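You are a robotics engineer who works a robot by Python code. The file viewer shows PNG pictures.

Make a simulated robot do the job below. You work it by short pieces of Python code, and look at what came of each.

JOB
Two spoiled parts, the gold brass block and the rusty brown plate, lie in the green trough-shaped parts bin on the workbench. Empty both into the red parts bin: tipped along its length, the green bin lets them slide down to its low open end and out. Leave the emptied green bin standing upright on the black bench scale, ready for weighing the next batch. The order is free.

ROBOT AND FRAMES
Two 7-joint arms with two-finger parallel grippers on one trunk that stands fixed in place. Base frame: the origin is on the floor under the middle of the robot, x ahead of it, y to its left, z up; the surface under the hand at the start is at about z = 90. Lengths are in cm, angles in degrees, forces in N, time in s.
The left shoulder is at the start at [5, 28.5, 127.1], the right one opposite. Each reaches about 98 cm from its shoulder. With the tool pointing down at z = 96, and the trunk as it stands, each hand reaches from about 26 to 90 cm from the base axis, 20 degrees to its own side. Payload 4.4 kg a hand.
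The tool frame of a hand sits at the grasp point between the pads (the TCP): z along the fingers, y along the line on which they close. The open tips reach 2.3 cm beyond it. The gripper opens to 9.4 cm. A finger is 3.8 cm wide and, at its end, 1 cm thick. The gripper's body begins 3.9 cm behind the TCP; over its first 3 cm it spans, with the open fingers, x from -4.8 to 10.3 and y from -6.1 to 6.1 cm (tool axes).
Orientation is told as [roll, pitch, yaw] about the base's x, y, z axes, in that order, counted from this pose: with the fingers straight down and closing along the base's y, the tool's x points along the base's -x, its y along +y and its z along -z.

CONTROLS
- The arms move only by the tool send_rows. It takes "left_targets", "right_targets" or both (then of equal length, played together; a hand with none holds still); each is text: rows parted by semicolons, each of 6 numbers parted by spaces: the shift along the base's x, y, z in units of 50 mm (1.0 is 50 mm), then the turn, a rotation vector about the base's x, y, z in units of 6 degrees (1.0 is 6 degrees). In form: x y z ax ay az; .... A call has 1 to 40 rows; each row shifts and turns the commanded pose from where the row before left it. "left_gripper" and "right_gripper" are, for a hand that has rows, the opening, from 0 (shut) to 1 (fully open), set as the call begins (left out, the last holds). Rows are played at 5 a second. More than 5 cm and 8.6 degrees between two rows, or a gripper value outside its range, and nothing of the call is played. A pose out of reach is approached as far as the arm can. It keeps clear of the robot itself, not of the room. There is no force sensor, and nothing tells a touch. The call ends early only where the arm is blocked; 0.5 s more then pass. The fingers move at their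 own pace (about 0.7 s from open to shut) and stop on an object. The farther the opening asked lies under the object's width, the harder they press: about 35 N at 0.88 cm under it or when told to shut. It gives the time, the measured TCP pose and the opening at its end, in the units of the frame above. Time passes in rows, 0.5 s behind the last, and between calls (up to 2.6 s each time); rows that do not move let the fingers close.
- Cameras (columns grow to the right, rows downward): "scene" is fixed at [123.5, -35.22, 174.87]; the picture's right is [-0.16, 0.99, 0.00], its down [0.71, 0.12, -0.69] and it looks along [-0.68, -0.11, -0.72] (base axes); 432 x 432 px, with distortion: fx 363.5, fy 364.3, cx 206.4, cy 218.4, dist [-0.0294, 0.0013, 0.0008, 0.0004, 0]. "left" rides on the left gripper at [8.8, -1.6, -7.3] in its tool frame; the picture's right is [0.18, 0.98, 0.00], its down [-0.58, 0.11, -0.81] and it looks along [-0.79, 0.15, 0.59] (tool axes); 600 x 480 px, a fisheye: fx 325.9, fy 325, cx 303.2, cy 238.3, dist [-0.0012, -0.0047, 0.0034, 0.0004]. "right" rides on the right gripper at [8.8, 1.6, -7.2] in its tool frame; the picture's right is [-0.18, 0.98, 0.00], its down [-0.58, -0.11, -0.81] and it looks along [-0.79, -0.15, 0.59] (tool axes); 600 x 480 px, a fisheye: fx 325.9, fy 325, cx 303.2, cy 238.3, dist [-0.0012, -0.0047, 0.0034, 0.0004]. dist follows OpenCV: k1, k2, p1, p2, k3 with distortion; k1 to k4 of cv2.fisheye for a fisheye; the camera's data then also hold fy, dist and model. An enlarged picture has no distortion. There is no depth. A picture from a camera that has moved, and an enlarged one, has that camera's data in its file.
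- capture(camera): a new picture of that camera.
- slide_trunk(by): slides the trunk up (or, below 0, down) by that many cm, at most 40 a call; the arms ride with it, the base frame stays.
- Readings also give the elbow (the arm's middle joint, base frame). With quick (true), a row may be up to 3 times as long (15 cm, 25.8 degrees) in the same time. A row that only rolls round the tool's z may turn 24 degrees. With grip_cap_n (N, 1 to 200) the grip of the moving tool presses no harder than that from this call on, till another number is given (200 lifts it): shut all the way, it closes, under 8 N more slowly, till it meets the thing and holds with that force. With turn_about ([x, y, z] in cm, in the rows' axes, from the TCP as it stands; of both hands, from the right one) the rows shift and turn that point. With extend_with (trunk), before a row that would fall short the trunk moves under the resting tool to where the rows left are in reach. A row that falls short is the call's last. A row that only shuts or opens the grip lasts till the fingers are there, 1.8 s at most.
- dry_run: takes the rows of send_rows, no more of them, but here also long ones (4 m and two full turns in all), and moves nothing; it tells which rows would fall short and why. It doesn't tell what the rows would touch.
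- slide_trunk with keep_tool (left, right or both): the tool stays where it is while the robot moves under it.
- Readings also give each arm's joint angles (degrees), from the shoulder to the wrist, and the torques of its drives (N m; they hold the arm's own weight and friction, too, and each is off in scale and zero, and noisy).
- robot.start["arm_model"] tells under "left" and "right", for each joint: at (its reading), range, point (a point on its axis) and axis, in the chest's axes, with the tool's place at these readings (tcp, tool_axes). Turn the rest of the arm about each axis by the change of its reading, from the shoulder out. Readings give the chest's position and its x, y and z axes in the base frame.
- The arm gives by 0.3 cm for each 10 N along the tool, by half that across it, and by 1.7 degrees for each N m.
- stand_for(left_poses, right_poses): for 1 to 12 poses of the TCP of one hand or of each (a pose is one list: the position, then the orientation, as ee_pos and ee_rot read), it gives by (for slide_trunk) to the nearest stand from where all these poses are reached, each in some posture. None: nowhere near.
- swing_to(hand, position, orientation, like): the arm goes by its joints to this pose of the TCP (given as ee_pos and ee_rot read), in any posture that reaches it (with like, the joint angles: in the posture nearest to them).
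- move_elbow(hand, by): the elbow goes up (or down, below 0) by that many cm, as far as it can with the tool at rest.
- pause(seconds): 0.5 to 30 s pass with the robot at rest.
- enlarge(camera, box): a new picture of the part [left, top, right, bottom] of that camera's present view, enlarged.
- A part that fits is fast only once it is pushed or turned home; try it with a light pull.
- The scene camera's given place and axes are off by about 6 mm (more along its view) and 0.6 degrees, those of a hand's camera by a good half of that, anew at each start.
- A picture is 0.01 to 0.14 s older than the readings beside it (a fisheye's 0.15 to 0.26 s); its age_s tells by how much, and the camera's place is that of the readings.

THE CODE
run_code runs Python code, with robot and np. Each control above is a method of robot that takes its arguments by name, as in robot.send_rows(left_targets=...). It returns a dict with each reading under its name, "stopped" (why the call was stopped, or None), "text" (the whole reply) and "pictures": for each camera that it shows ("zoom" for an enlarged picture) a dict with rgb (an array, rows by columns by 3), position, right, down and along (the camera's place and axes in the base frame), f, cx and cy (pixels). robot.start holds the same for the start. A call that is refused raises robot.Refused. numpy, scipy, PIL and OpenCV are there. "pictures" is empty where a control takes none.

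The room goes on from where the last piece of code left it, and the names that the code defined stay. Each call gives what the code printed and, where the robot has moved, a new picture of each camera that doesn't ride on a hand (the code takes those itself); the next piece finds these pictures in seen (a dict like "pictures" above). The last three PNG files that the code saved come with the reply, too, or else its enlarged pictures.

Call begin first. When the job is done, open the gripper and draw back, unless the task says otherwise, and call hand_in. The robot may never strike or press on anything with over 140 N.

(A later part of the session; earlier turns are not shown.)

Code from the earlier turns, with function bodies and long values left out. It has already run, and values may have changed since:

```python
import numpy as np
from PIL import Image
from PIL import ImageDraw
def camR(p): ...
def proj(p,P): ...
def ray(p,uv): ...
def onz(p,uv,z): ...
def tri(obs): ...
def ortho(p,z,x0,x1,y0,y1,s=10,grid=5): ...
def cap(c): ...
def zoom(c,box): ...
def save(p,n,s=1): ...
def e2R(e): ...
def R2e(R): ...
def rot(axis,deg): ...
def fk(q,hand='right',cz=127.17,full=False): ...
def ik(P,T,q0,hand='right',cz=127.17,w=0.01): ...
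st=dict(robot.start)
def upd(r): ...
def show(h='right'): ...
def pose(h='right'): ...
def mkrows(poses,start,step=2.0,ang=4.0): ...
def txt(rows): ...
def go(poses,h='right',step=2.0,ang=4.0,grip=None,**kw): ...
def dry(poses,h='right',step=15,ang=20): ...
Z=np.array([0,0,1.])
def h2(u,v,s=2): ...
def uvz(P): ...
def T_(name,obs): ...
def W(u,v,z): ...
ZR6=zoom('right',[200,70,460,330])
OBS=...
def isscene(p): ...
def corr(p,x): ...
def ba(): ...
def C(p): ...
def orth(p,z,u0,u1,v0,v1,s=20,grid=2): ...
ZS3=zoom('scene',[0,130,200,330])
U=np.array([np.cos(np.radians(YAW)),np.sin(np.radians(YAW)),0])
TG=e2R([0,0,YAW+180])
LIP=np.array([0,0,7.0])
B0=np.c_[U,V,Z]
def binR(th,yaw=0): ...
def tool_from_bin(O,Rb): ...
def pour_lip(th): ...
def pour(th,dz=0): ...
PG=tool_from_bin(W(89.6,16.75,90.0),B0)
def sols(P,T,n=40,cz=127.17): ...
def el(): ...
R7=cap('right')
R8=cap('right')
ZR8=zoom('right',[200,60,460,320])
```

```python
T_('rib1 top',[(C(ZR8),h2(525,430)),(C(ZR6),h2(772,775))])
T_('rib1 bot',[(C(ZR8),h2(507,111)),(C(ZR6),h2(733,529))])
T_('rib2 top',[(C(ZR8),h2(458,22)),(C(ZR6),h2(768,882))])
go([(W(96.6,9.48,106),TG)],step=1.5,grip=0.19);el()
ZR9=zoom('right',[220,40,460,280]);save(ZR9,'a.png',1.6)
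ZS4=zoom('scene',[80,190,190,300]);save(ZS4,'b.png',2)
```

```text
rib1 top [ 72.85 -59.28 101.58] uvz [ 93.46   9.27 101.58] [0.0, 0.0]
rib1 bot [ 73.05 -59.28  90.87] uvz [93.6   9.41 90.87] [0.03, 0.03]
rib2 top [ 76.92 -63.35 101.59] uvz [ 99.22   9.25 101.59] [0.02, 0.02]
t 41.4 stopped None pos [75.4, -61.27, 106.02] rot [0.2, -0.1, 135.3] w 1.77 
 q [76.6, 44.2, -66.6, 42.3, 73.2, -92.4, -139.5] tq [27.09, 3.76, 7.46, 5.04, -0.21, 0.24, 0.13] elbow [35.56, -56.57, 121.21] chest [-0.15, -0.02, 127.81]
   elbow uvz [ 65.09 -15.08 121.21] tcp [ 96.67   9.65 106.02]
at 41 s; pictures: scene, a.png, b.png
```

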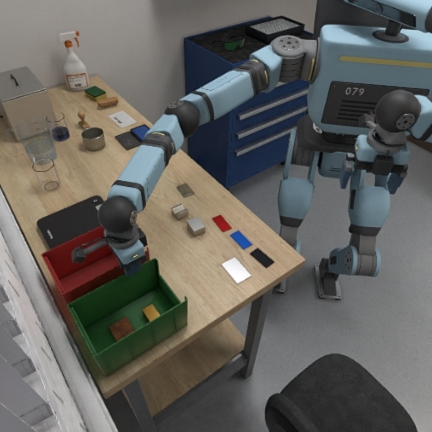

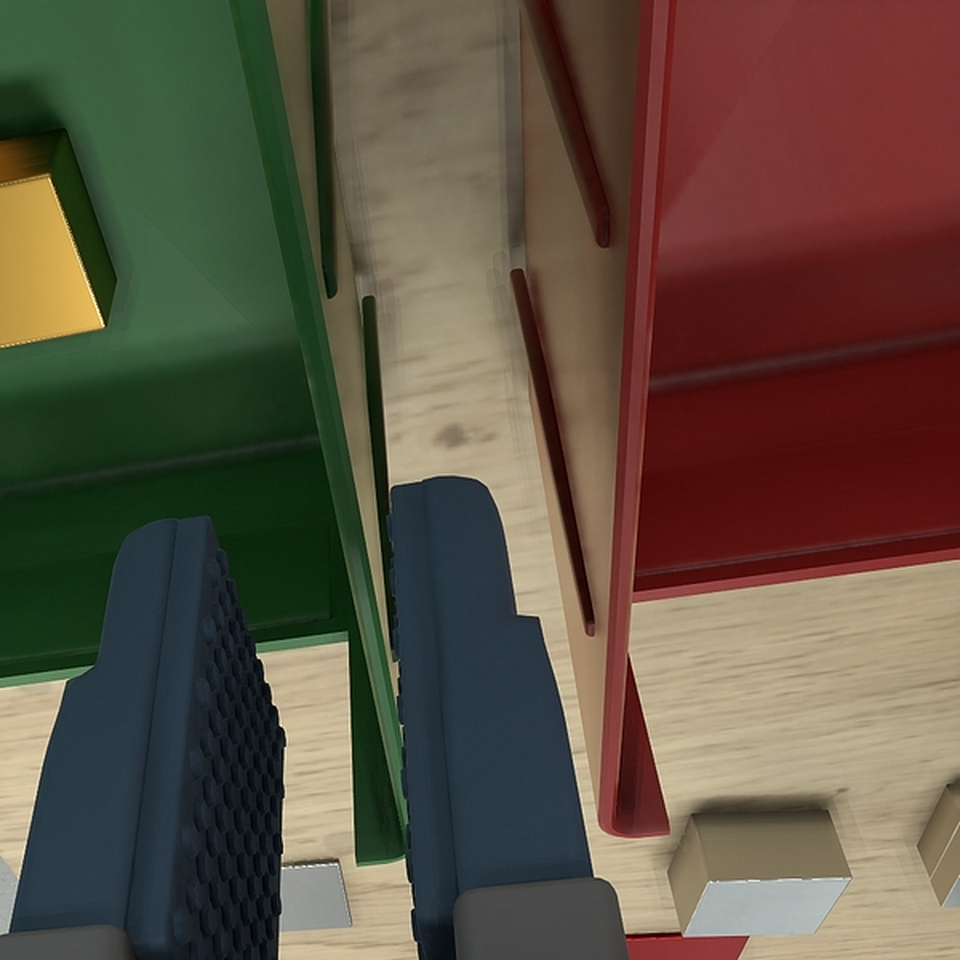

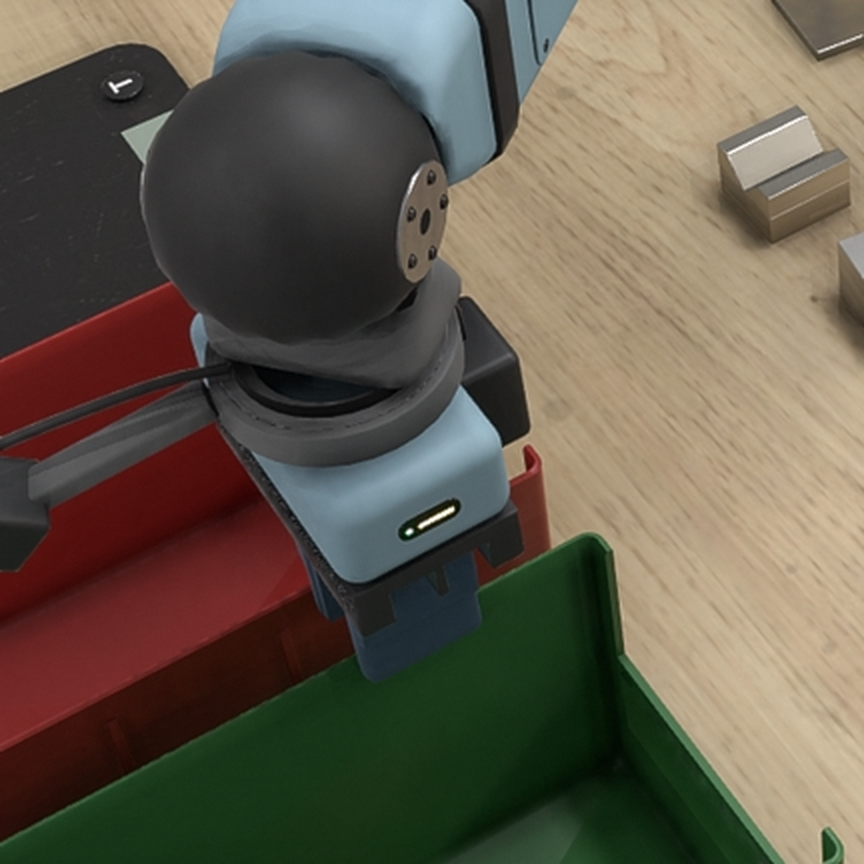

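```python
go([(W(96.35,9.5,104),TG),(W(96.35,9.5,99.7),TG)],step=0.8);el()
ZR10=zoom('right',[220,40,460,280]);save(ZR10,'a.png',1.6)
ZS5=zoom('scene',[90,215,190,315]);save(ZS5,'b.png',2)
```

```text
t 43.7 stopped None pos [75.04, -61.23, 99.64] rot [0.0, 0.1, 134.8] w 1.77 
 q [72.2, 43.9, -66.2, 42.0, 73.2, -87.8, -139.2] tq [26.89, 4.48, 6.88, 4.55, -0.28, 0.19, 0.07] elbow [35.15, -56.62, 117.78] chest [0.07, -0.03, 126.86]
   elbow uvz [ 64.84 -15.41 117.78] tcp [96.39  9.43 99.64]
at 44 s; pictures: scene, a.png, b.png
```

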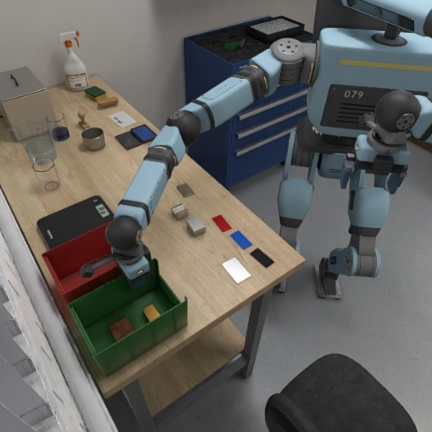

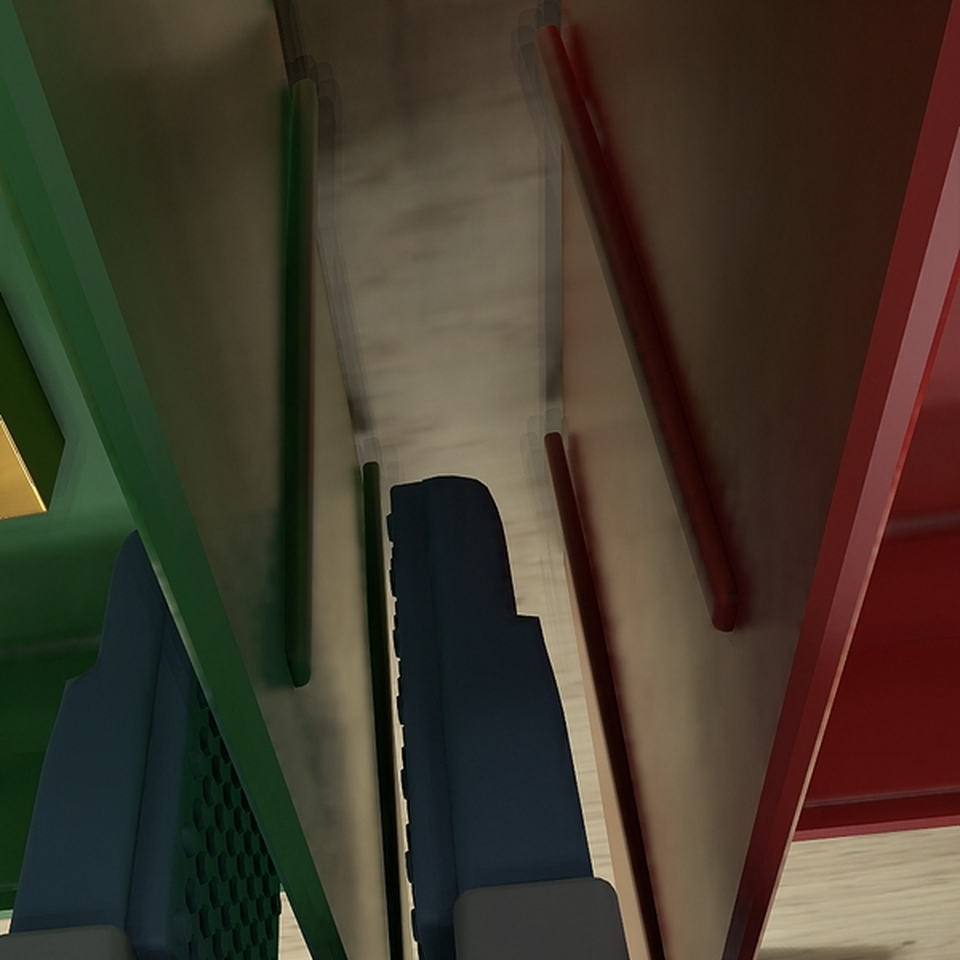

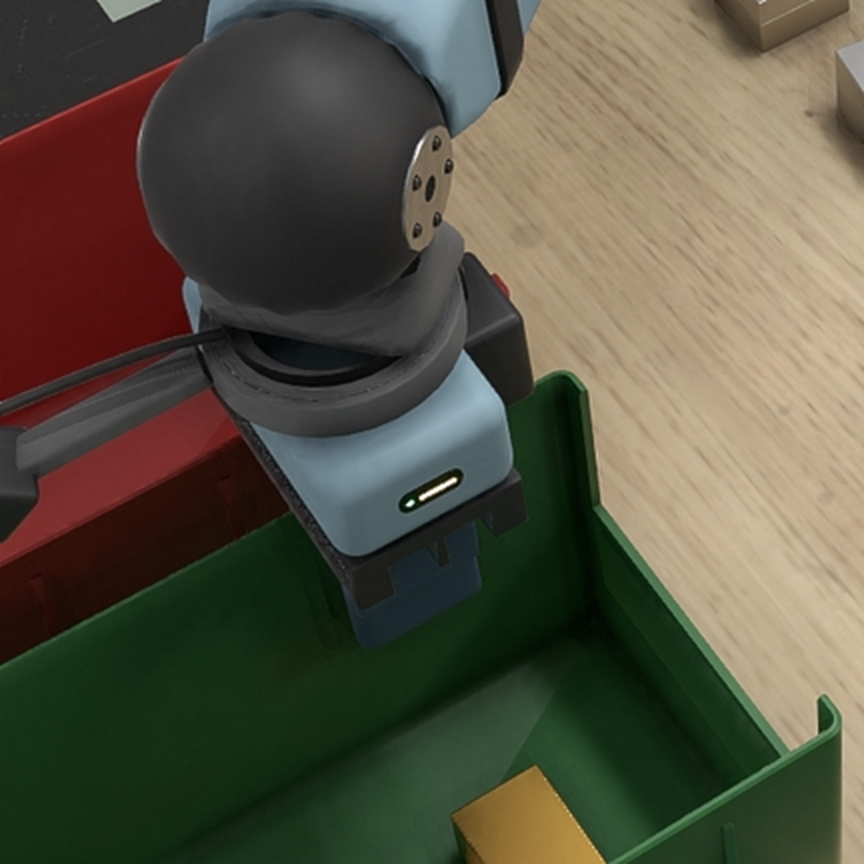

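```python
r=upd(robot.send_rows(right_targets='0 0 0 0 0 0; 0 0 0 0 0 0; 0 0 0 0 0 0',right_gripper=0.0));show()
PGm,TGm=pose();RG=cap('right');ZG=zoom('right',[40,0,440,320]);save(RG,'a.png',1.5)
go([(PGm+1.5*Z-0.3*U,TG)],step=0.3);el()
RG2=cap('right');save(RG2,'b.png',1.5)
ZS6=zoom('scene',[40,210,200,380]);save(ZS6,'c.png',2)
```

```text
t 44.6 stopped None pos [75.05, -61.23, 99.67] rot [-1.2, 0.2, 134.9] w 0.27 
 q [71.9, 44.2, -65.7, 42.4, 73.7, -87.2, -139.2] tq [25.93, 4.96, 6.72, 4.33, -0.69, -0.11, 0.11] elbow [35.27, -56.48, 117.94] chest [0.05, -0.03, 126.86]
t 46.2 stopped None pos [74.94, -61.03, 100.85] rot [1.9, -0.9, 135.5] w 0.27 
 q [73.3, 43.8, -66.7, 42.6, 72.5, -90.7, -139.0] tq [32.73, 4.61, 9.92, 5.61, -0.09, 0.89, 0.14] elbow [35.29, -56.37, 118.33] chest [0.1, 0.04, 126.81]
   elbow uvz [ 64.76 -15.13 118.33] tcp [ 96.18   9.5  100.85]
at 46 s; pictures: scene, a.png, b.png, c.png
```

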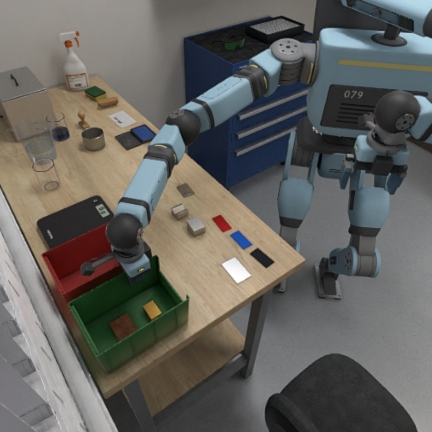

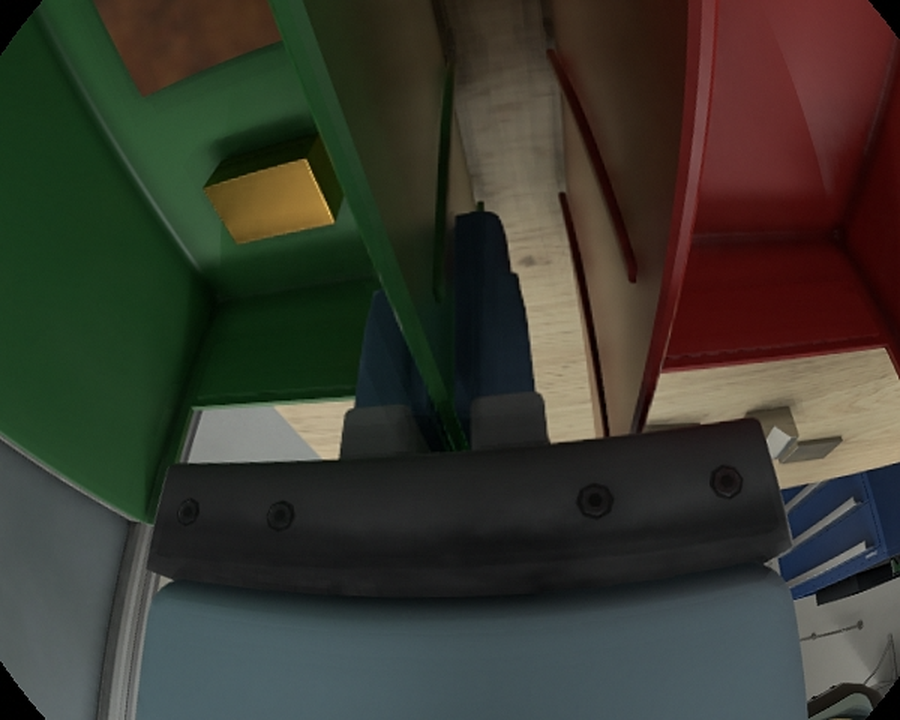

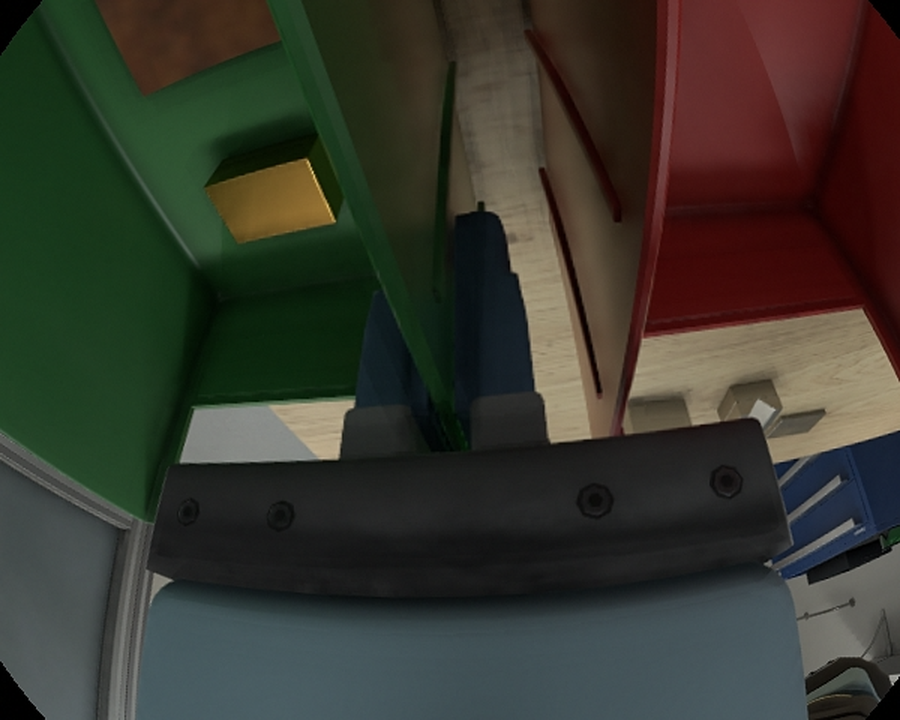

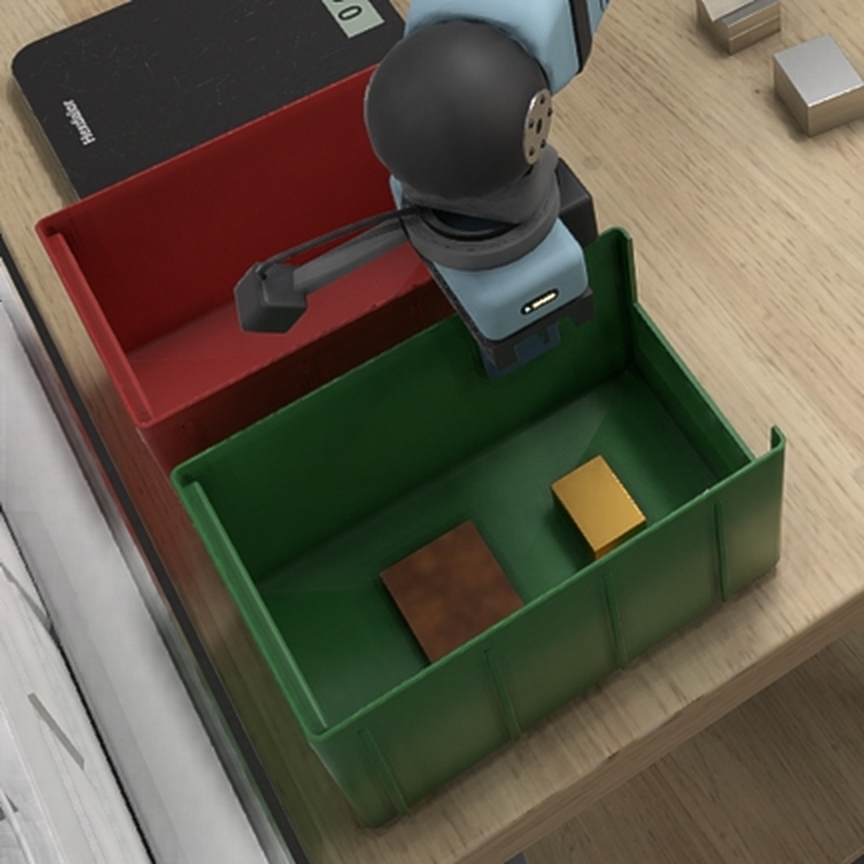

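```python
O0=W(89.55,16.85,90.05)
G=B0.T@(PGm-O0);TinB=B0.T@TGm;print(G)
def binpose():
    P,T=pose();Rb=T@TinB.T;O=P-Rb@G
    M=B0.T@Rb
    print('   bin origin',uvz(O),'lip',uvz(O+Rb@LIP),'tip %.1f'%np.degrees(np.arctan2(M[2,0],M[2,2])),'width axis(u,v,z)',np.round(M[:,1],3))
    return O,Rb
go([tool_from_bin(W(88.5,17.0,93),B0)],step=0.6,ang=1);binpose()
go([tool_from_bin(W(86,17.0,105.8),B0)],step=1.0,ang=1);binpose()
RG3=cap('right');save(RG3,'a.png',1.5)
```

```text
[ 6.84803645 -7.41421874  9.62      ]
t 48.0 stopped None pos [74.3, -60.26, 102.98] rot [-2.0, 0.9, 134.6] w 0.27 
 q [72.5, 47.4, -64.5, 49.9, 73.7, -89.7, -135.0] tq [31.83, 5.56, 11.08, 5.65, -0.06, 0.97, 0.11] elbow [33.69, -58.09, 118.64] chest [0.09, 0.02, 126.82]
   bin origin [88.49 17.18 93.38] lip [ 88.4   17.08 100.38] tip 0.7 width axis(u,v,z) [0.005 1.    0.014]
t 51.6 stopped None pos [72.47, -58.52, 115.49] rot [-1.1, 0.3, 134.8] w 0.27 
 q [78.5, 49.8, -60.1, 57.9, 72.6, -102.2, -130.6] tq [30.31, 3.61, 11.89, 6.06, -0.18, 0.98, 0.09] elbow [32.91, -59.51, 123.04] chest [0.16, -0.06, 127.76]
   bin origin [ 85.84  16.95 105.85] lip [ 85.83  16.96 112.85] tip 0.1 width axis(u,v,z) [ 0.002  1.    -0.002]
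at 52 s; pictures: scene, a.png
```

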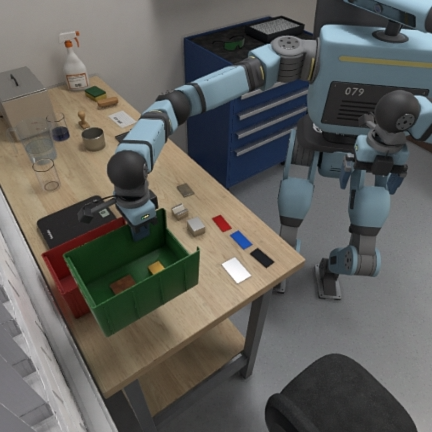

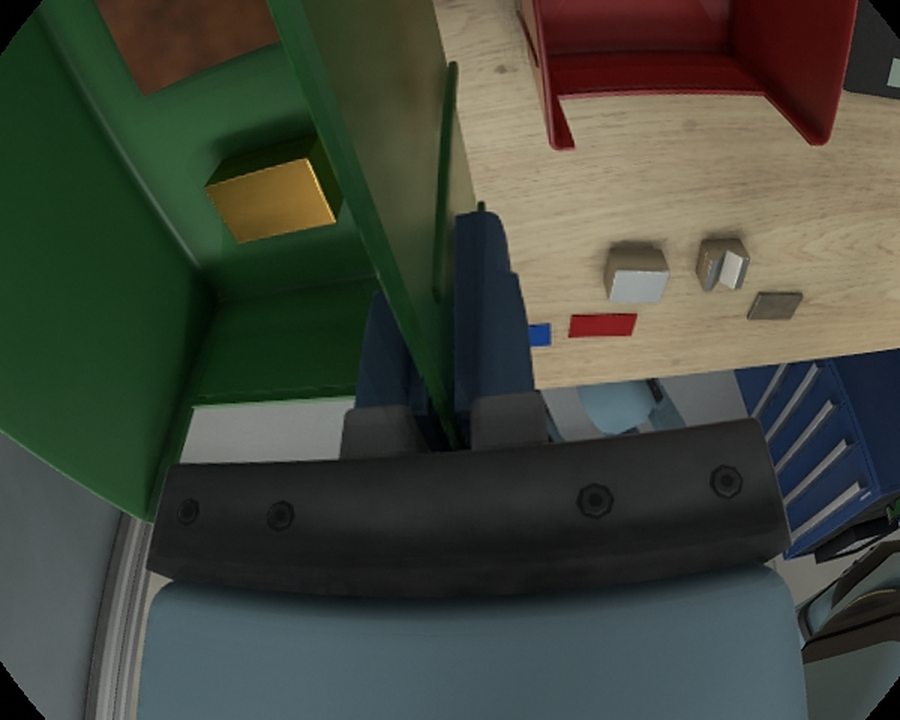

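```python
go([pour(0)],step=1.3,ang=1);binpose()
ims=[]
for t in (12,18,24,30,36,42):
    go([pour(t)],step=1.0,ang=1.2 if t>12 else 2);binpose()
    p=cap('right');I=Image.fromarray(p['rgb']).crop((0,0,400,360));ImageDraw.Draw(I).text((5,5),str(t),fill=(255,255,0));ims.append(I)
def sheet(ims,n=3):
    w,h=ims[0].size;S=Image.new('RGB',(w*n,h*((len(ims)+n-1)//n)))
    for i,I in enumerate(ims): S.paste(I,(w*(i%n),h*(i//n)))
    return S
sheet(ims).save('a.png')
save(zoom('scene',[20,150,200,330]),'b.png',2)
```

```text
t 54.9 stopped None pos [59.66, -71.71, 115.09] rot [-1.1, 0.2, 134.8] w 0.27 
 q [67.0, 69.4, -51.7, 69.9, 77.2, -101.7, -138.3] tq [22.61, 9.58, 13.62, 5.21, -0.09, 0.91, 0.08] elbow [20.67, -67.4, 123.36] chest [0.13, -0.1, 128.32]
   bin origin [ 86.03  -1.44 105.46] lip [ 86.03  -1.42 112.46] tip -0.0 width axis(u,v,z) [ 0.002  1.    -0.002]
t 56.7 stopped None pos [59.75, -71.11, 116.26] rot [-1.4, 11.9, 135.1] w 0.27 
 q [64.7, 73.5, -51.1, 79.1, 72.5, -93.5, -134.2] tq [20.98, 10.79, 14.5, 4.14, -0.42, 1.23, 0.18] elbow [17.67, -68.36, 123.5] chest [0.15, -0.09, 128.32]
   bin origin [ 87.72  -0.94 105.47] lip [ 86.3   -0.96 112.32] tip 11.7 width axis(u,v,z) [-0.004  1.     0.002]
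t 58.1 stopped None pos [58.67, -70.6, 116.94] rot [-1.3, 18.2, 135.1] w 0.27 
 q [63.1, 76.6, -51.1, 85.0, 69.5, -89.2, -131.0] tq [19.22, 11.97, 15.04, 3.86, -0.79, 1.48, 0.26] elbow [15.74, -69.16, 124.35] chest [0.14, -0.09, 128.32]
   bin origin [ 87.81  -1.35 105.67] lip [ 85.65  -1.36 112.33] tip 18.0 width axis(u,v,z) [-0.004  1.     0.   ]
t 59.7 stopped None pos [59.08, -70.74, 117.11] rot [-1.4, 24.7, 134.9] w 0.27 
 q [61.9, 77.9, -51.3, 87.8, 65.3, -84.4, -128.7] tq [19.4, 12.4, 15.45, 3.17, -0.75, 1.39, 0.27] elbow [14.66, -69.05, 124.54] chest [0.15, -0.08, 128.32]
   bin origin [ 89.52  -1.14 105.52] lip [ 86.62  -1.15 111.89] tip 24.5 width axis(u,v,z) [-0.001  1.     0.001]
t 61.0 stopped None pos [59.04, -71.07, 117.2] rot [-1.3, 30.1, 134.8] w 0.27 
 q [60.7, 79.3, -51.6, 90.1, 61.4, -80.4, -126.5] tq [18.42, 12.52, 15.45, 3.73, -0.93, 1.6, 0.36] elbow [13.77, -69.55, 124.71] chest [0.14, -0.09, 128.32]
   bin origin [ 90.84  -1.42 105.44] lip [ 87.35  -1.41 111.51] tip 29.9 width axis(u,v,z) [ 0.002  1.    -0.001]
t 62.7 stopped None pos [59.47, -71.1, 117.27] rot [-1.4, 36.3, 134.7] w 0.27 
 q [59.5, 80.4, -52.0, 92.7, 56.3, -76.3, -123.4] tq [18.03, 13.54, 15.6, 3.18, -1.34, 1.69, 0.45] elbow [13.01, -69.63, 125.07] chest [0.17, -0.1, 128.32]
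   bin origin [ 92.45  -1.14 105.46] lip [ 88.33  -1.12 111.12] tip 36.1 width axis(u,v,z) [ 0.002  1.    -0.   ]
t 64.1 stopped None pos [59.48, -71.2, 117.29] rot [-1.4, 41.8, 135.0] w 0.27 
 q [58.0, 81.9, -52.6, 95.1, 51.4, -72.0, -120.2] tq [17.6, 13.75, 15.87, 2.93, -1.57, 1.71, 0.48] elbow [12.09, -69.64, 125.31] chest [0.17, -0.1, 128.32]
   bin origin [ 93.62  -1.2  105.54] lip [ 88.97  -1.21 110.78] tip 41.6 width axis(u,v,z) [-0.003  1.    -0.001]
at 64 s; pictures: scene, a.png, b.png
```

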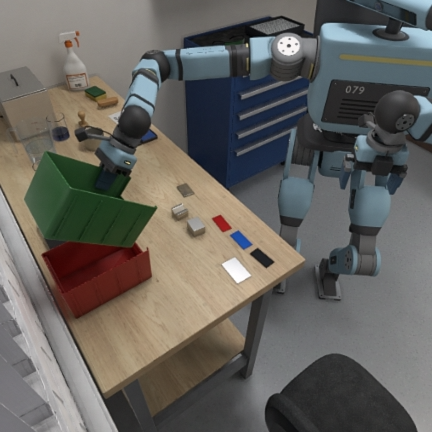

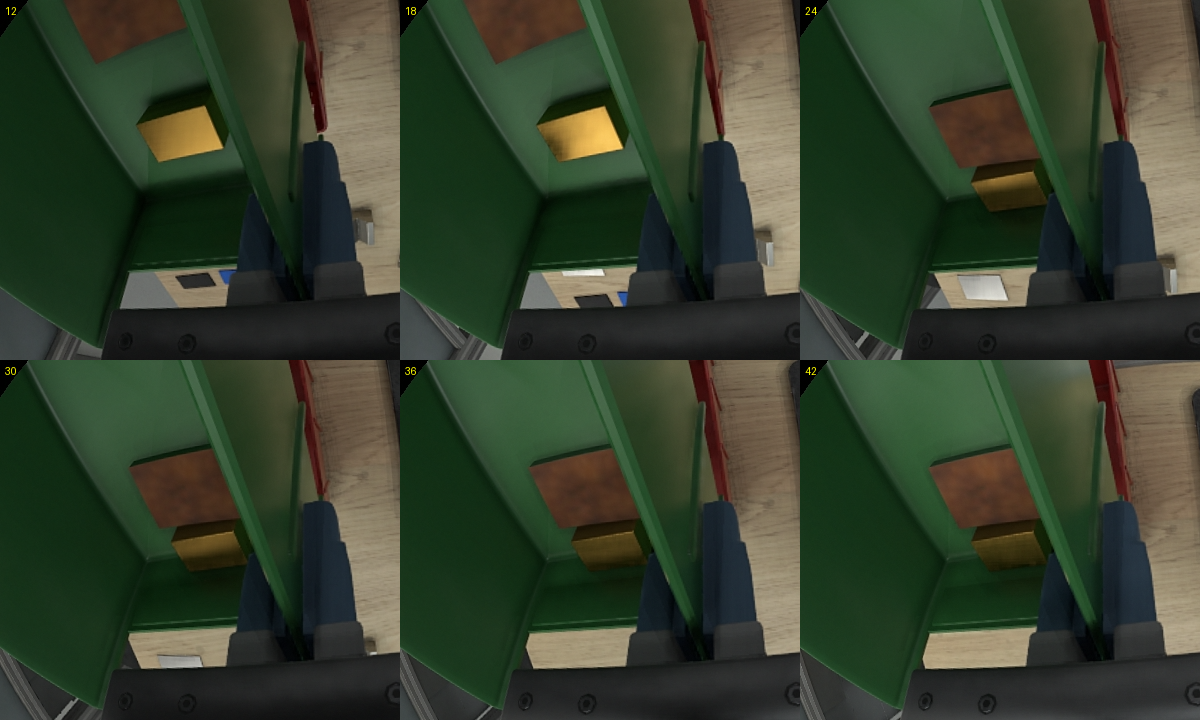

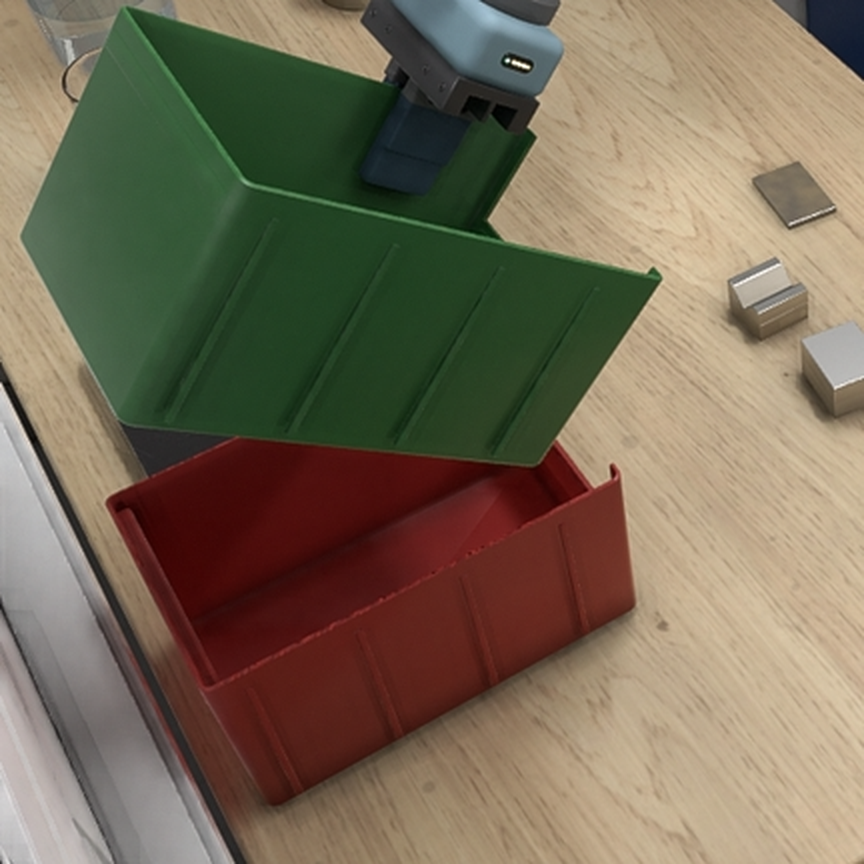

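```python
ims=[]
def snap(t):
    p=cap('right');I=Image.fromarray(p['rgb']);ImageDraw.Draw(I).text((5,5),str(t),fill=(255,255,0));ims.append(I);return p
go([pour(t) for t in (45,52,60,68,75)],step=1.0,ang=2);binpose();snap(75)
go([pour(t) for t in (82,88)],step=0.8,ang=1.5);binpose();snap(88)
sheet(ims,2).save('a.png')
save(zoom('scene',[10,140,190,320]),'b.png',2)
```

```text
t 68.8 stopped None pos [63.36, -75.17, 114.5] rot [-2.4, 75.2, 134.3] w 0.27 
 q [49.3, 80.1, -56.2, 92.2, 7.0, -53.5, -92.5] tq [18.48, 17.54, 16.68, 3.3, -2.11, 0.59, 0.68] elbow [12.3, -69.76, 123.22] chest [0.16, -0.09, 128.32]
   bin origin [105.4   -1.23 105.4 ] lip [ 98.64  -1.27 107.21] tip 75.0 width axis(u,v,z) [-0.006  1.     0.   ]
t 71.0 stopped None pos [66.26, -78.12, 112.71] rot [-15.8, 88.4, 120.6] w 0.27 
 q [46.4, 74.6, -55.9, 82.5, -15.9, -49.4, -78.1] tq [21.15, 19.2, 15.8, 4.2, -2.02, -0.35, 0.69] elbow [15.08, -68.54, 120.43] chest [0.16, -0.11, 128.32]
   bin origin [111.47  -1.31 105.59] lip [104.47  -1.32 105.8 ] tip 88.3 width axis(u,v,z) [-0.     1.     0.002]
at 71 s; pictures: scene, a.png, b.png
```

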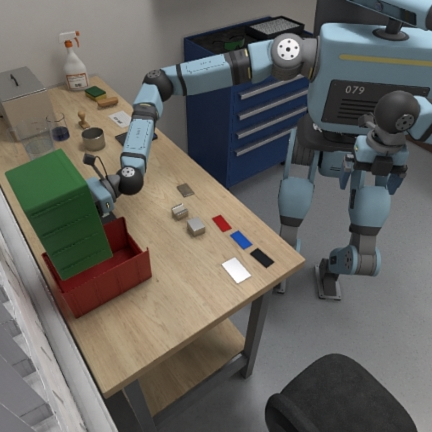

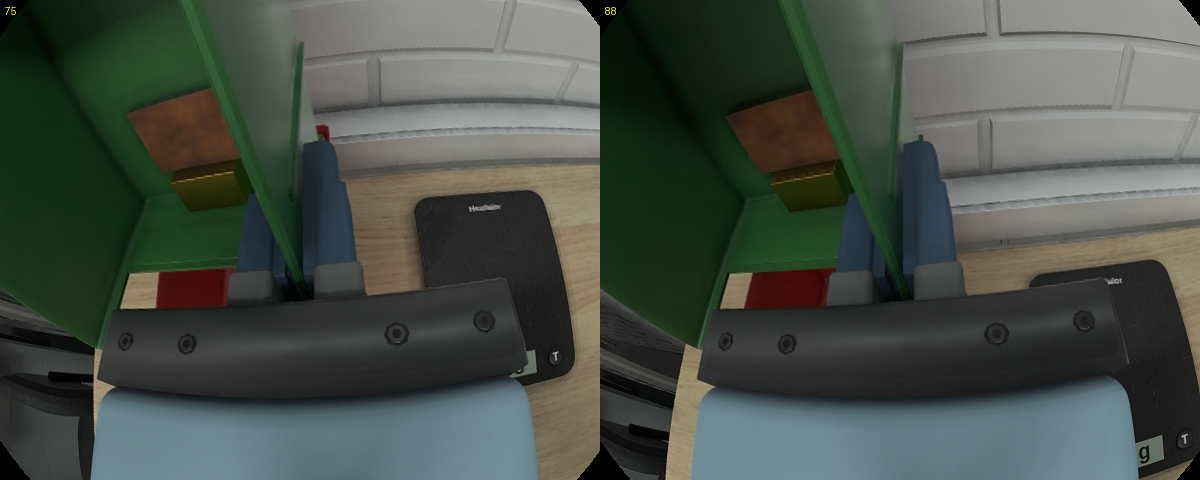

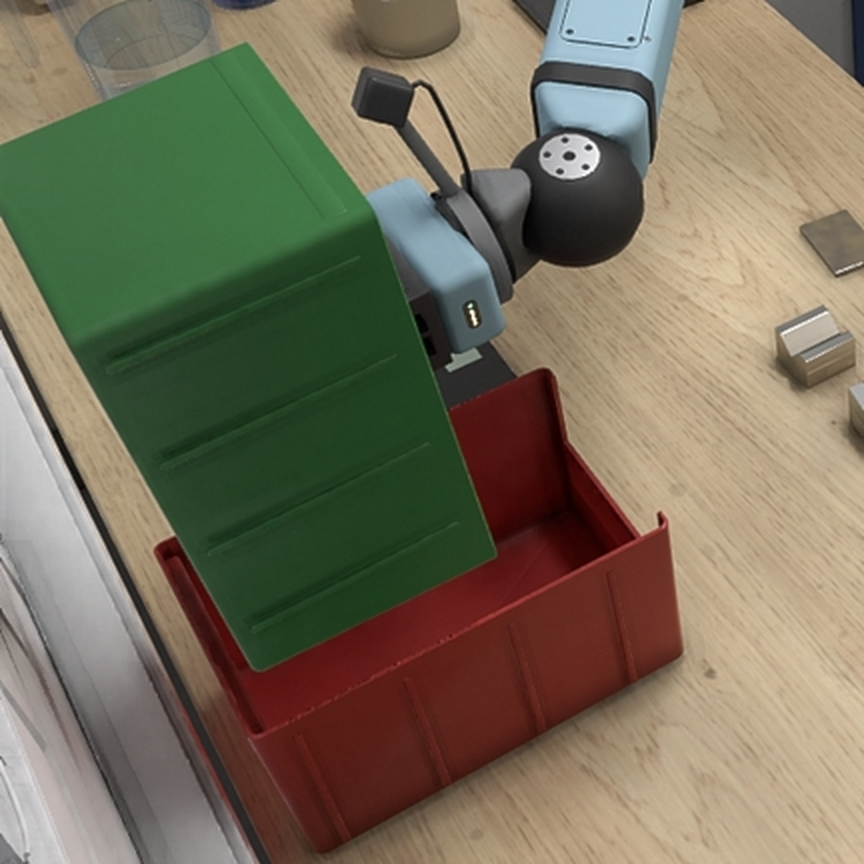

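```python
def pour2(t):
    P,T=pour(t);return P+0.7*U,T
ims=[]
for t in (93,98,103,108,112,116):
    r=go([pour2(t)],step=0.5,ang=1.0);binpose();snap(t)
    if r['stopped']: break
sheet([i.crop((0,0,400,400)) for i in ims],3).save('a.png')
save(zoom('scene',[10,140,190,320]),'b.png',2)
```

```text
t 72.4 stopped None pos [66.3, -77.89, 112.47] rot [-178.8, 87.0, -42.7] w 0.27 
 q [45.1, 73.7, -55.8, 81.7, -23.2, -51.1, -73.3] tq [21.31, 18.6, 15.9, 3.93, -1.94, -0.6, 0.62] elbow [15.27, -68.32, 119.63] chest [0.17, -0.1, 128.32]
   bin origin [111.91  -1.21 106.08] lip [104.92  -1.17 105.74] tip 92.8 width axis(u,v,z) [ 0.005  1.    -0.003]
t 73.9 stopped None pos [65.84, -77.6, 112.2] rot [-176.6, 81.7, -40.4] w 0.27 
 q [46.4, 73.8, -59.8, 81.4, -30.6, -53.6, -65.8] tq [20.48, 19.05, 15.56, 3.96, -1.91, -1.08, 0.61] elbow [15.42, -68.42, 119.6] chest [0.08, -0.15, 128.07]
   bin origin [111.91  -1.26 106.82] lip [104.98  -1.23 105.84] tip 98.1 width axis(u,v,z) [0.003 1.    0.006]
t 75.2 stopped None pos [65.53, -77.2, 112.08] rot [-178.8, 76.6, -42.2] w 0.27 
 q [45.1, 73.2, -59.9, 80.9, -37.7, -56.3, -61.1] tq [19.53, 18.55, 14.31, 3.28, -1.54, -0.85, 0.49] elbow [15.41, -68.08, 118.91] chest [0.06, -0.12, 128.07]
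   bin origin [111.8   -1.13 107.64] lip [104.98  -1.15 106.04] tip 103.2 width axis(u,v,z) [-0.003  1.     0.005]
t 76.7 stopped None pos [65.05, -77.02, 112.24] rot [179.7, 71.7, -44.2] w 0.27 
 q [44.1, 72.7, -60.1, 80.2, -43.6, -59.5, -57.6] tq [19.05, 17.93, 14.02, 3.5, -1.56, -1.11, 0.52] elbow [15.61, -68.02, 119.0] chest [0.04, -0.12, 128.07]
   bin origin [111.74  -1.47 108.72] lip [105.09  -1.43 106.54] tip 108.1 width axis(u,v,z) [ 0.006  1.    -0.   ]
t 77.7 stopped None pos [64.86, -76.61, 112.45] rot [179.5, 67.4, -43.6] w 0.27 
 q [43.6, 72.1, -60.3, 79.5, -48.7, -61.8, -54.5] tq [17.51, 17.32, 13.0, 3.06, -1.07, -0.81, 0.3] elbow [15.8, -67.85, 118.26] chest [0.04, -0.09, 128.04]
   bin origin [111.45  -1.16 109.78] lip [104.98  -1.21 107.12] tip 112.4 width axis(u,v,z) [-0.008  1.    -0.   ]
t 79.3 stopped None pos [64.54, -76.4, 112.25] rot [179.2, 64.6, -44.3] w 0.27 
 q [43.1, 71.6, -60.4, 79.0, -51.6, -64.2, -53.1] tq [17.13, 17.81, 12.76, 3.3, -1.18, -0.85, 0.33] elbow [15.69, -67.83, 117.53] chest [0.05, -0.08, 128.04]
   bin origin [111.25  -1.32 110.14] lip [104.91  -1.33 107.16] tip 115.2 width axis(u,v,z) [-0.     1.    -0.002]
at 79 s; pictures: scene, a.png, b.png
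```

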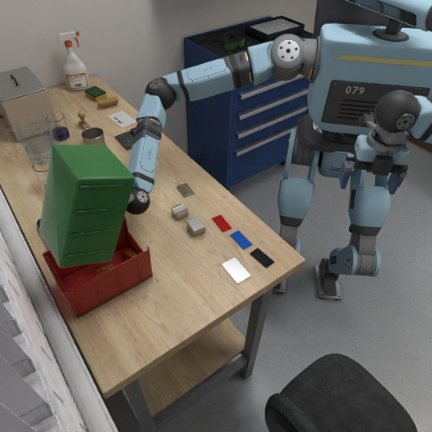

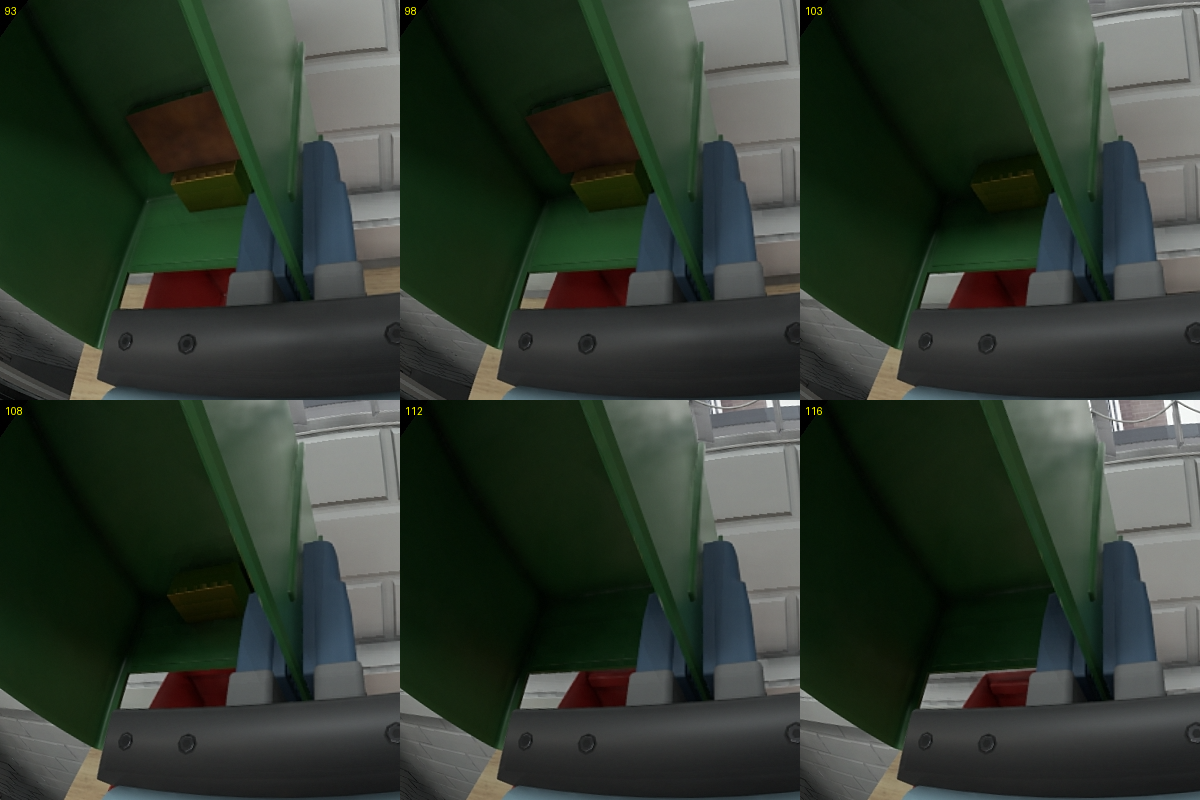

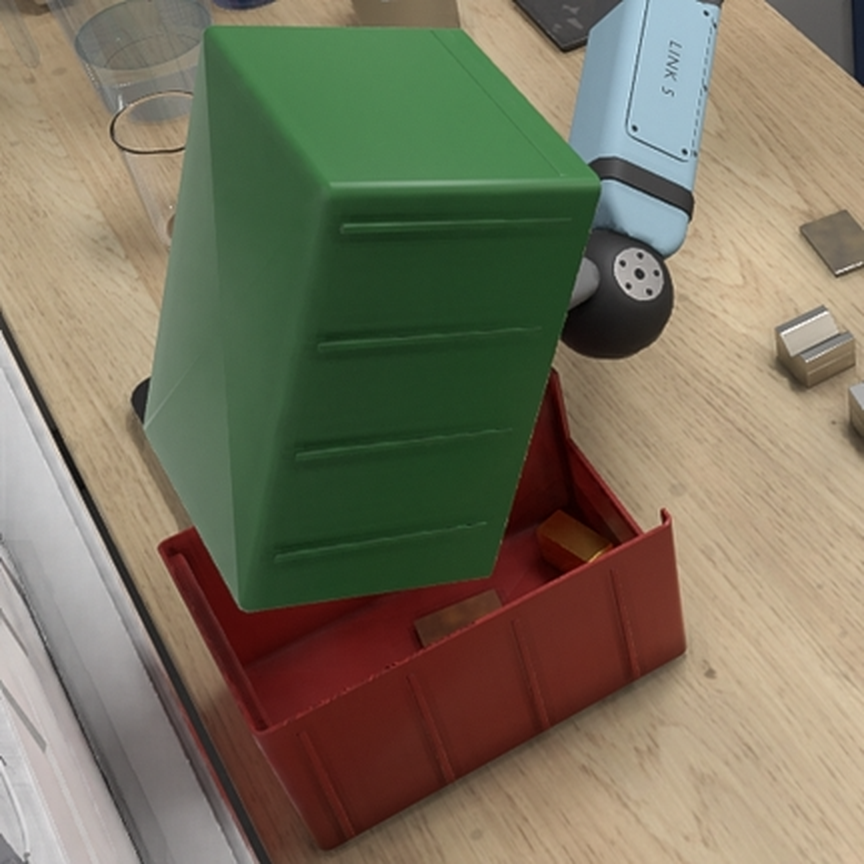

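```python
go([pour(t,1.0) for t in (110,100,88,75,60,45,32,20,10,0)],step=1.5,ang=3);binpose()
CB=np.array([11.7,0,0])
def binat(u,v,z,yaw):
    Rb=binR(0,yaw);return tool_from_bin(W(u,v,z)-Rb@CB,Rb)
path=[binat(96,-12,106.5,-20),binat(96,-20,106.5,-55),binat(98,-25.35,106.5,-90),binat(100.7,-25.35,96,-90)]
dry(path+[binat(100.7,-25.35,91.75,-90)],step=5,ang=8)
print('beaker',uvz(onz(C(ZS3),h2(226,243),90.3)),'jug',uvz(onz(C(ZS3),h2(187,118),90.3)))
save(cap('right'),'a.png',1.5)
```

```text
t 88.7 stopped None pos [59.9, -71.48, 116.19] rot [-1.0, 0.6, 135.2] w 0.27 
 q [67.4, 69.0, -50.1, 70.0, 76.1, -103.2, -138.7] tq [19.36, 9.61, 11.59, 5.3, -0.21, 0.67, 0.15] elbow [20.6, -67.01, 122.87] chest [0.06, -0.08, 128.04]
   bin origin [ 86.05  -1.17 106.5 ] lip [ 86.    -1.14 113.5 ] tip 0.4 width axis(u,v,z) [-0.005  1.    -0.004]
every row is in reach
beaker [100.21 -48.93  90.3 ] jug [ 97.27 -67.89  90.3 ]
at 89 s; pictures: scene, a.png
```

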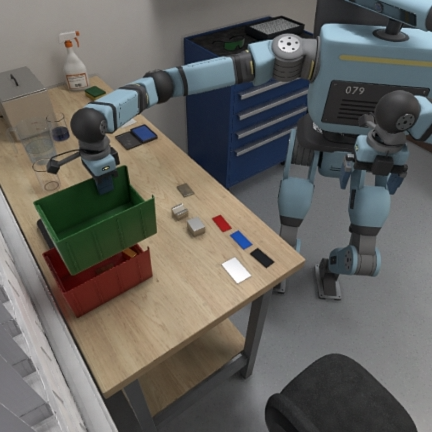

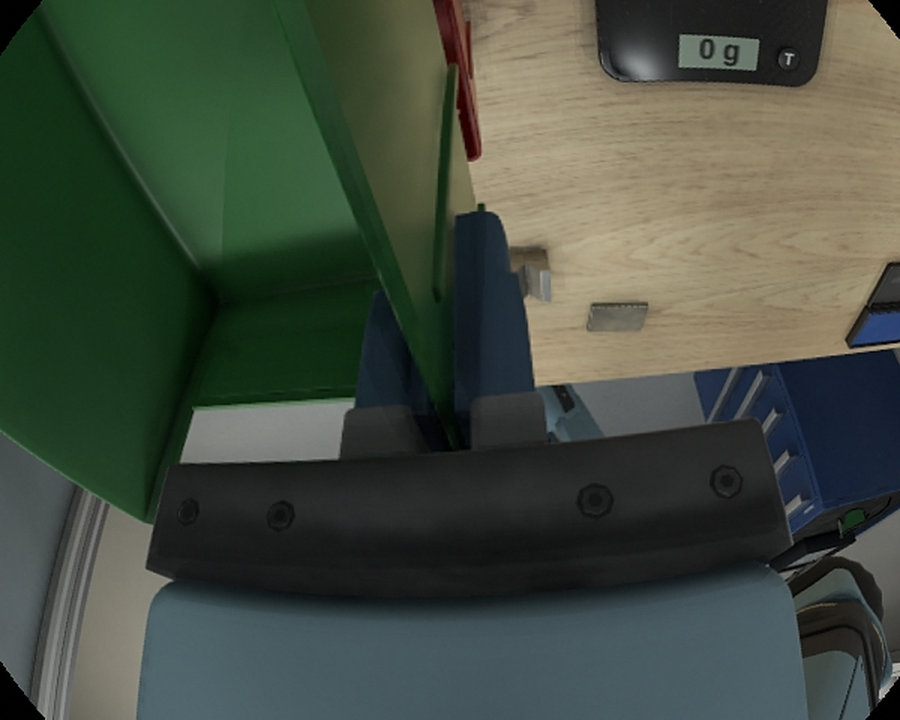

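```python
go(path[:3],step=1.5,ang=4);binpose()
go([binat(100.7,-25.35,104,-90),binat(100.7,-25.35,94.7,-90)],step=1.0,ang=2);binpose()
save(cap('right'),'a.png',1.5)
save(zoom('scene',[15,130,175,290]),'b.png',2)
```

```text
t 94.1 stopped None pos [49.71, -78.46, 116.02] rot [-1.3, 0.1, 45.0] w 0.27 
 q [52.3, 83.5, -40.8, 76.9, 82.5, -99.4, -54.0] tq [13.52, 17.14, 12.27, 3.52, -0.44, 0.41, 0.05] elbow [10.62, -70.12, 125.49] chest [0.02, -0.07, 127.82]
   bin origin [ 97.98 -13.77 106.42] lip [ 97.97 -13.78 113.42] tip -0.1 width axis(u,v,z) [1.    0.002 0.002]
t 97.3 stopped None pos [51.67, -80.25, 104.39] rot [-1.0, 0.2, 44.7] w 0.27 
 q [43.5, 78.3, -41.2, 69.5, 80.3, -88.9, -57.2] tq [14.95, 20.42, 11.89, 3.63, -0.65, 0.28, 0.17] elbow [12.83, -69.45, 121.11] chest [0.05, 0.02, 127.2]
   bin origin [100.61 -13.71  94.74] lip [100.64 -13.71 101.74] tip -0.0 width axis(u,v,z) [ 1.    -0.004 -0.003]
at 97 s; pictures: scene, a.png, b.png
```

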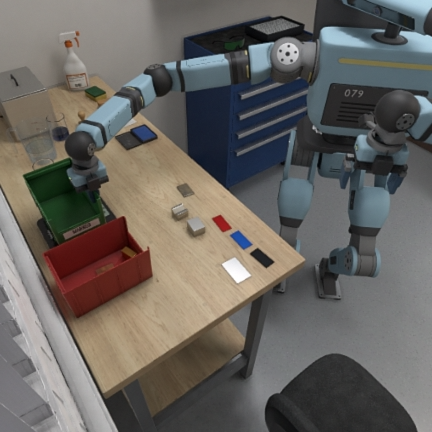

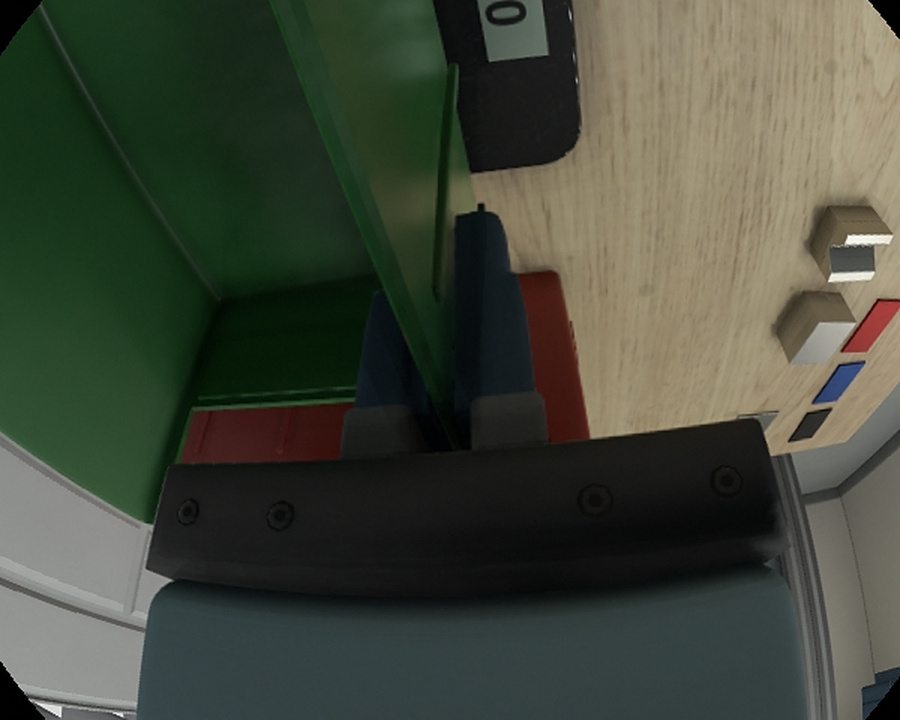

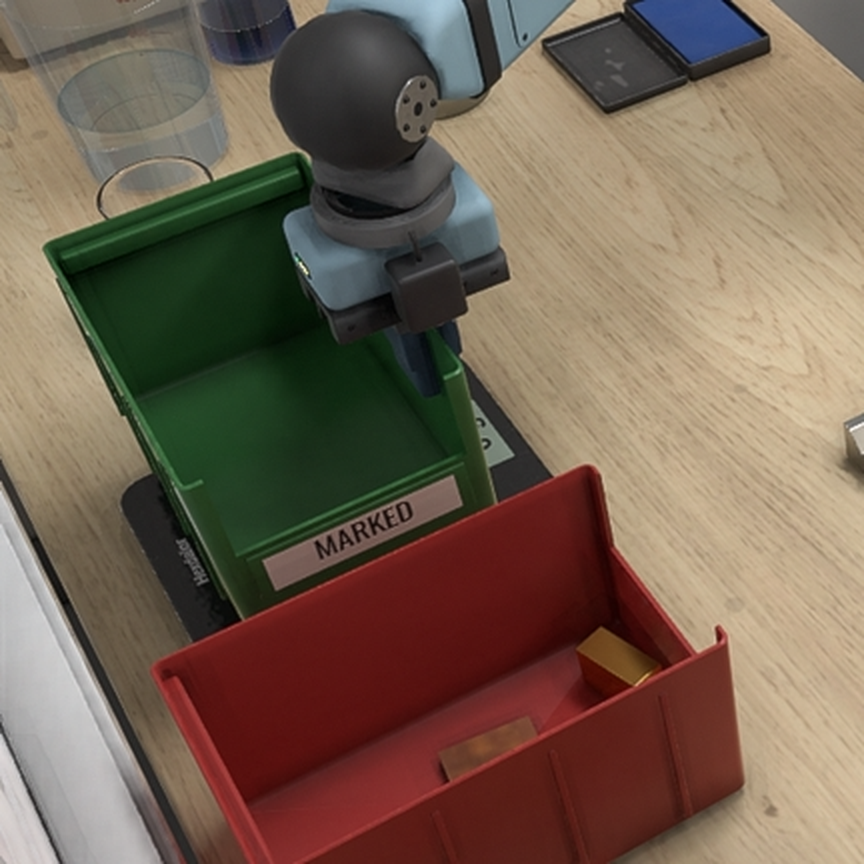

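```python
ims=[]
def disp(t):
    p=zoom('scene',[85,185,130,230]);I=Image.fromarray(p['rgb']);ImageDraw.Draw(I).text((5,5),str(t),fill=(255,255,0));ims.append(I)
go([binat(100.5,-25.35,92.3,-90)],step=0.4,ang=1);binpose();disp(92.3)
for i in range(2):
    upd(robot.send_rows(right_targets='0 0 -0.03 0 0 0; 0 0 -0.03 0 0 0; 0 0 0 0 0 0'));show();binpose();disp(i)
sheet(ims,3).save('a.png')
```

```text
t 99.1 stopped None pos [51.64, -80.08, 101.93] rot [-1.3, 0.3, 45.1] w 0.27 
 q [41.4, 77.8, -41.7, 69.2, 80.4, -86.1, -57.4] tq [14.98, 20.84, 11.65, 3.37, -0.46, 0.25, 0.08] elbow [12.65, -69.36, 120.54] chest [0.04, 0.04, 127.2]
   bin origin [100.48 -13.58  92.31] lip [100.46 -13.57  99.31] tip 0.1 width axis(u,v,z) [1.    0.003 0.002]
t 99.7 stopped None pos [51.58, -80.04, 101.61] rot [-1.3, 0.3, 45.1] w 0.27 
 q [41.0, 77.9, -41.8, 69.4, 80.6, -85.7, -57.3] tq [14.25, 21.77, 11.7, 3.72, -0.57, 0.37, 0.13] elbow [12.53, -69.15, 120.64] chest [0.05, 0.02, 127.2]
   bin origin [100.41 -13.59  91.99] lip [100.39 -13.58  98.99] tip 0.1 width axis(u,v,z) [1.    0.003 0.002]
t 100.4 stopped None pos [51.49, -80.07, 101.52] rot [-1.5, 0.5, 45.0] w 0.27 
 q [40.9, 77.8, -41.9, 69.3, 80.3, -85.5, -57.3] tq [14.11, 20.35, 11.05, 2.97, -0.6, 0.2, 0.16] elbow [12.88, -69.56, 120.69] chest [0.03, 0.07, 127.21]
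   bin origin [100.41 -13.72  91.9 ] lip [100.37 -13.69  98.9 ] tip 0.3 width axis(u,v,z) [1.    0.002 0.005]
at 100 s; pictures: scene, a.png
```

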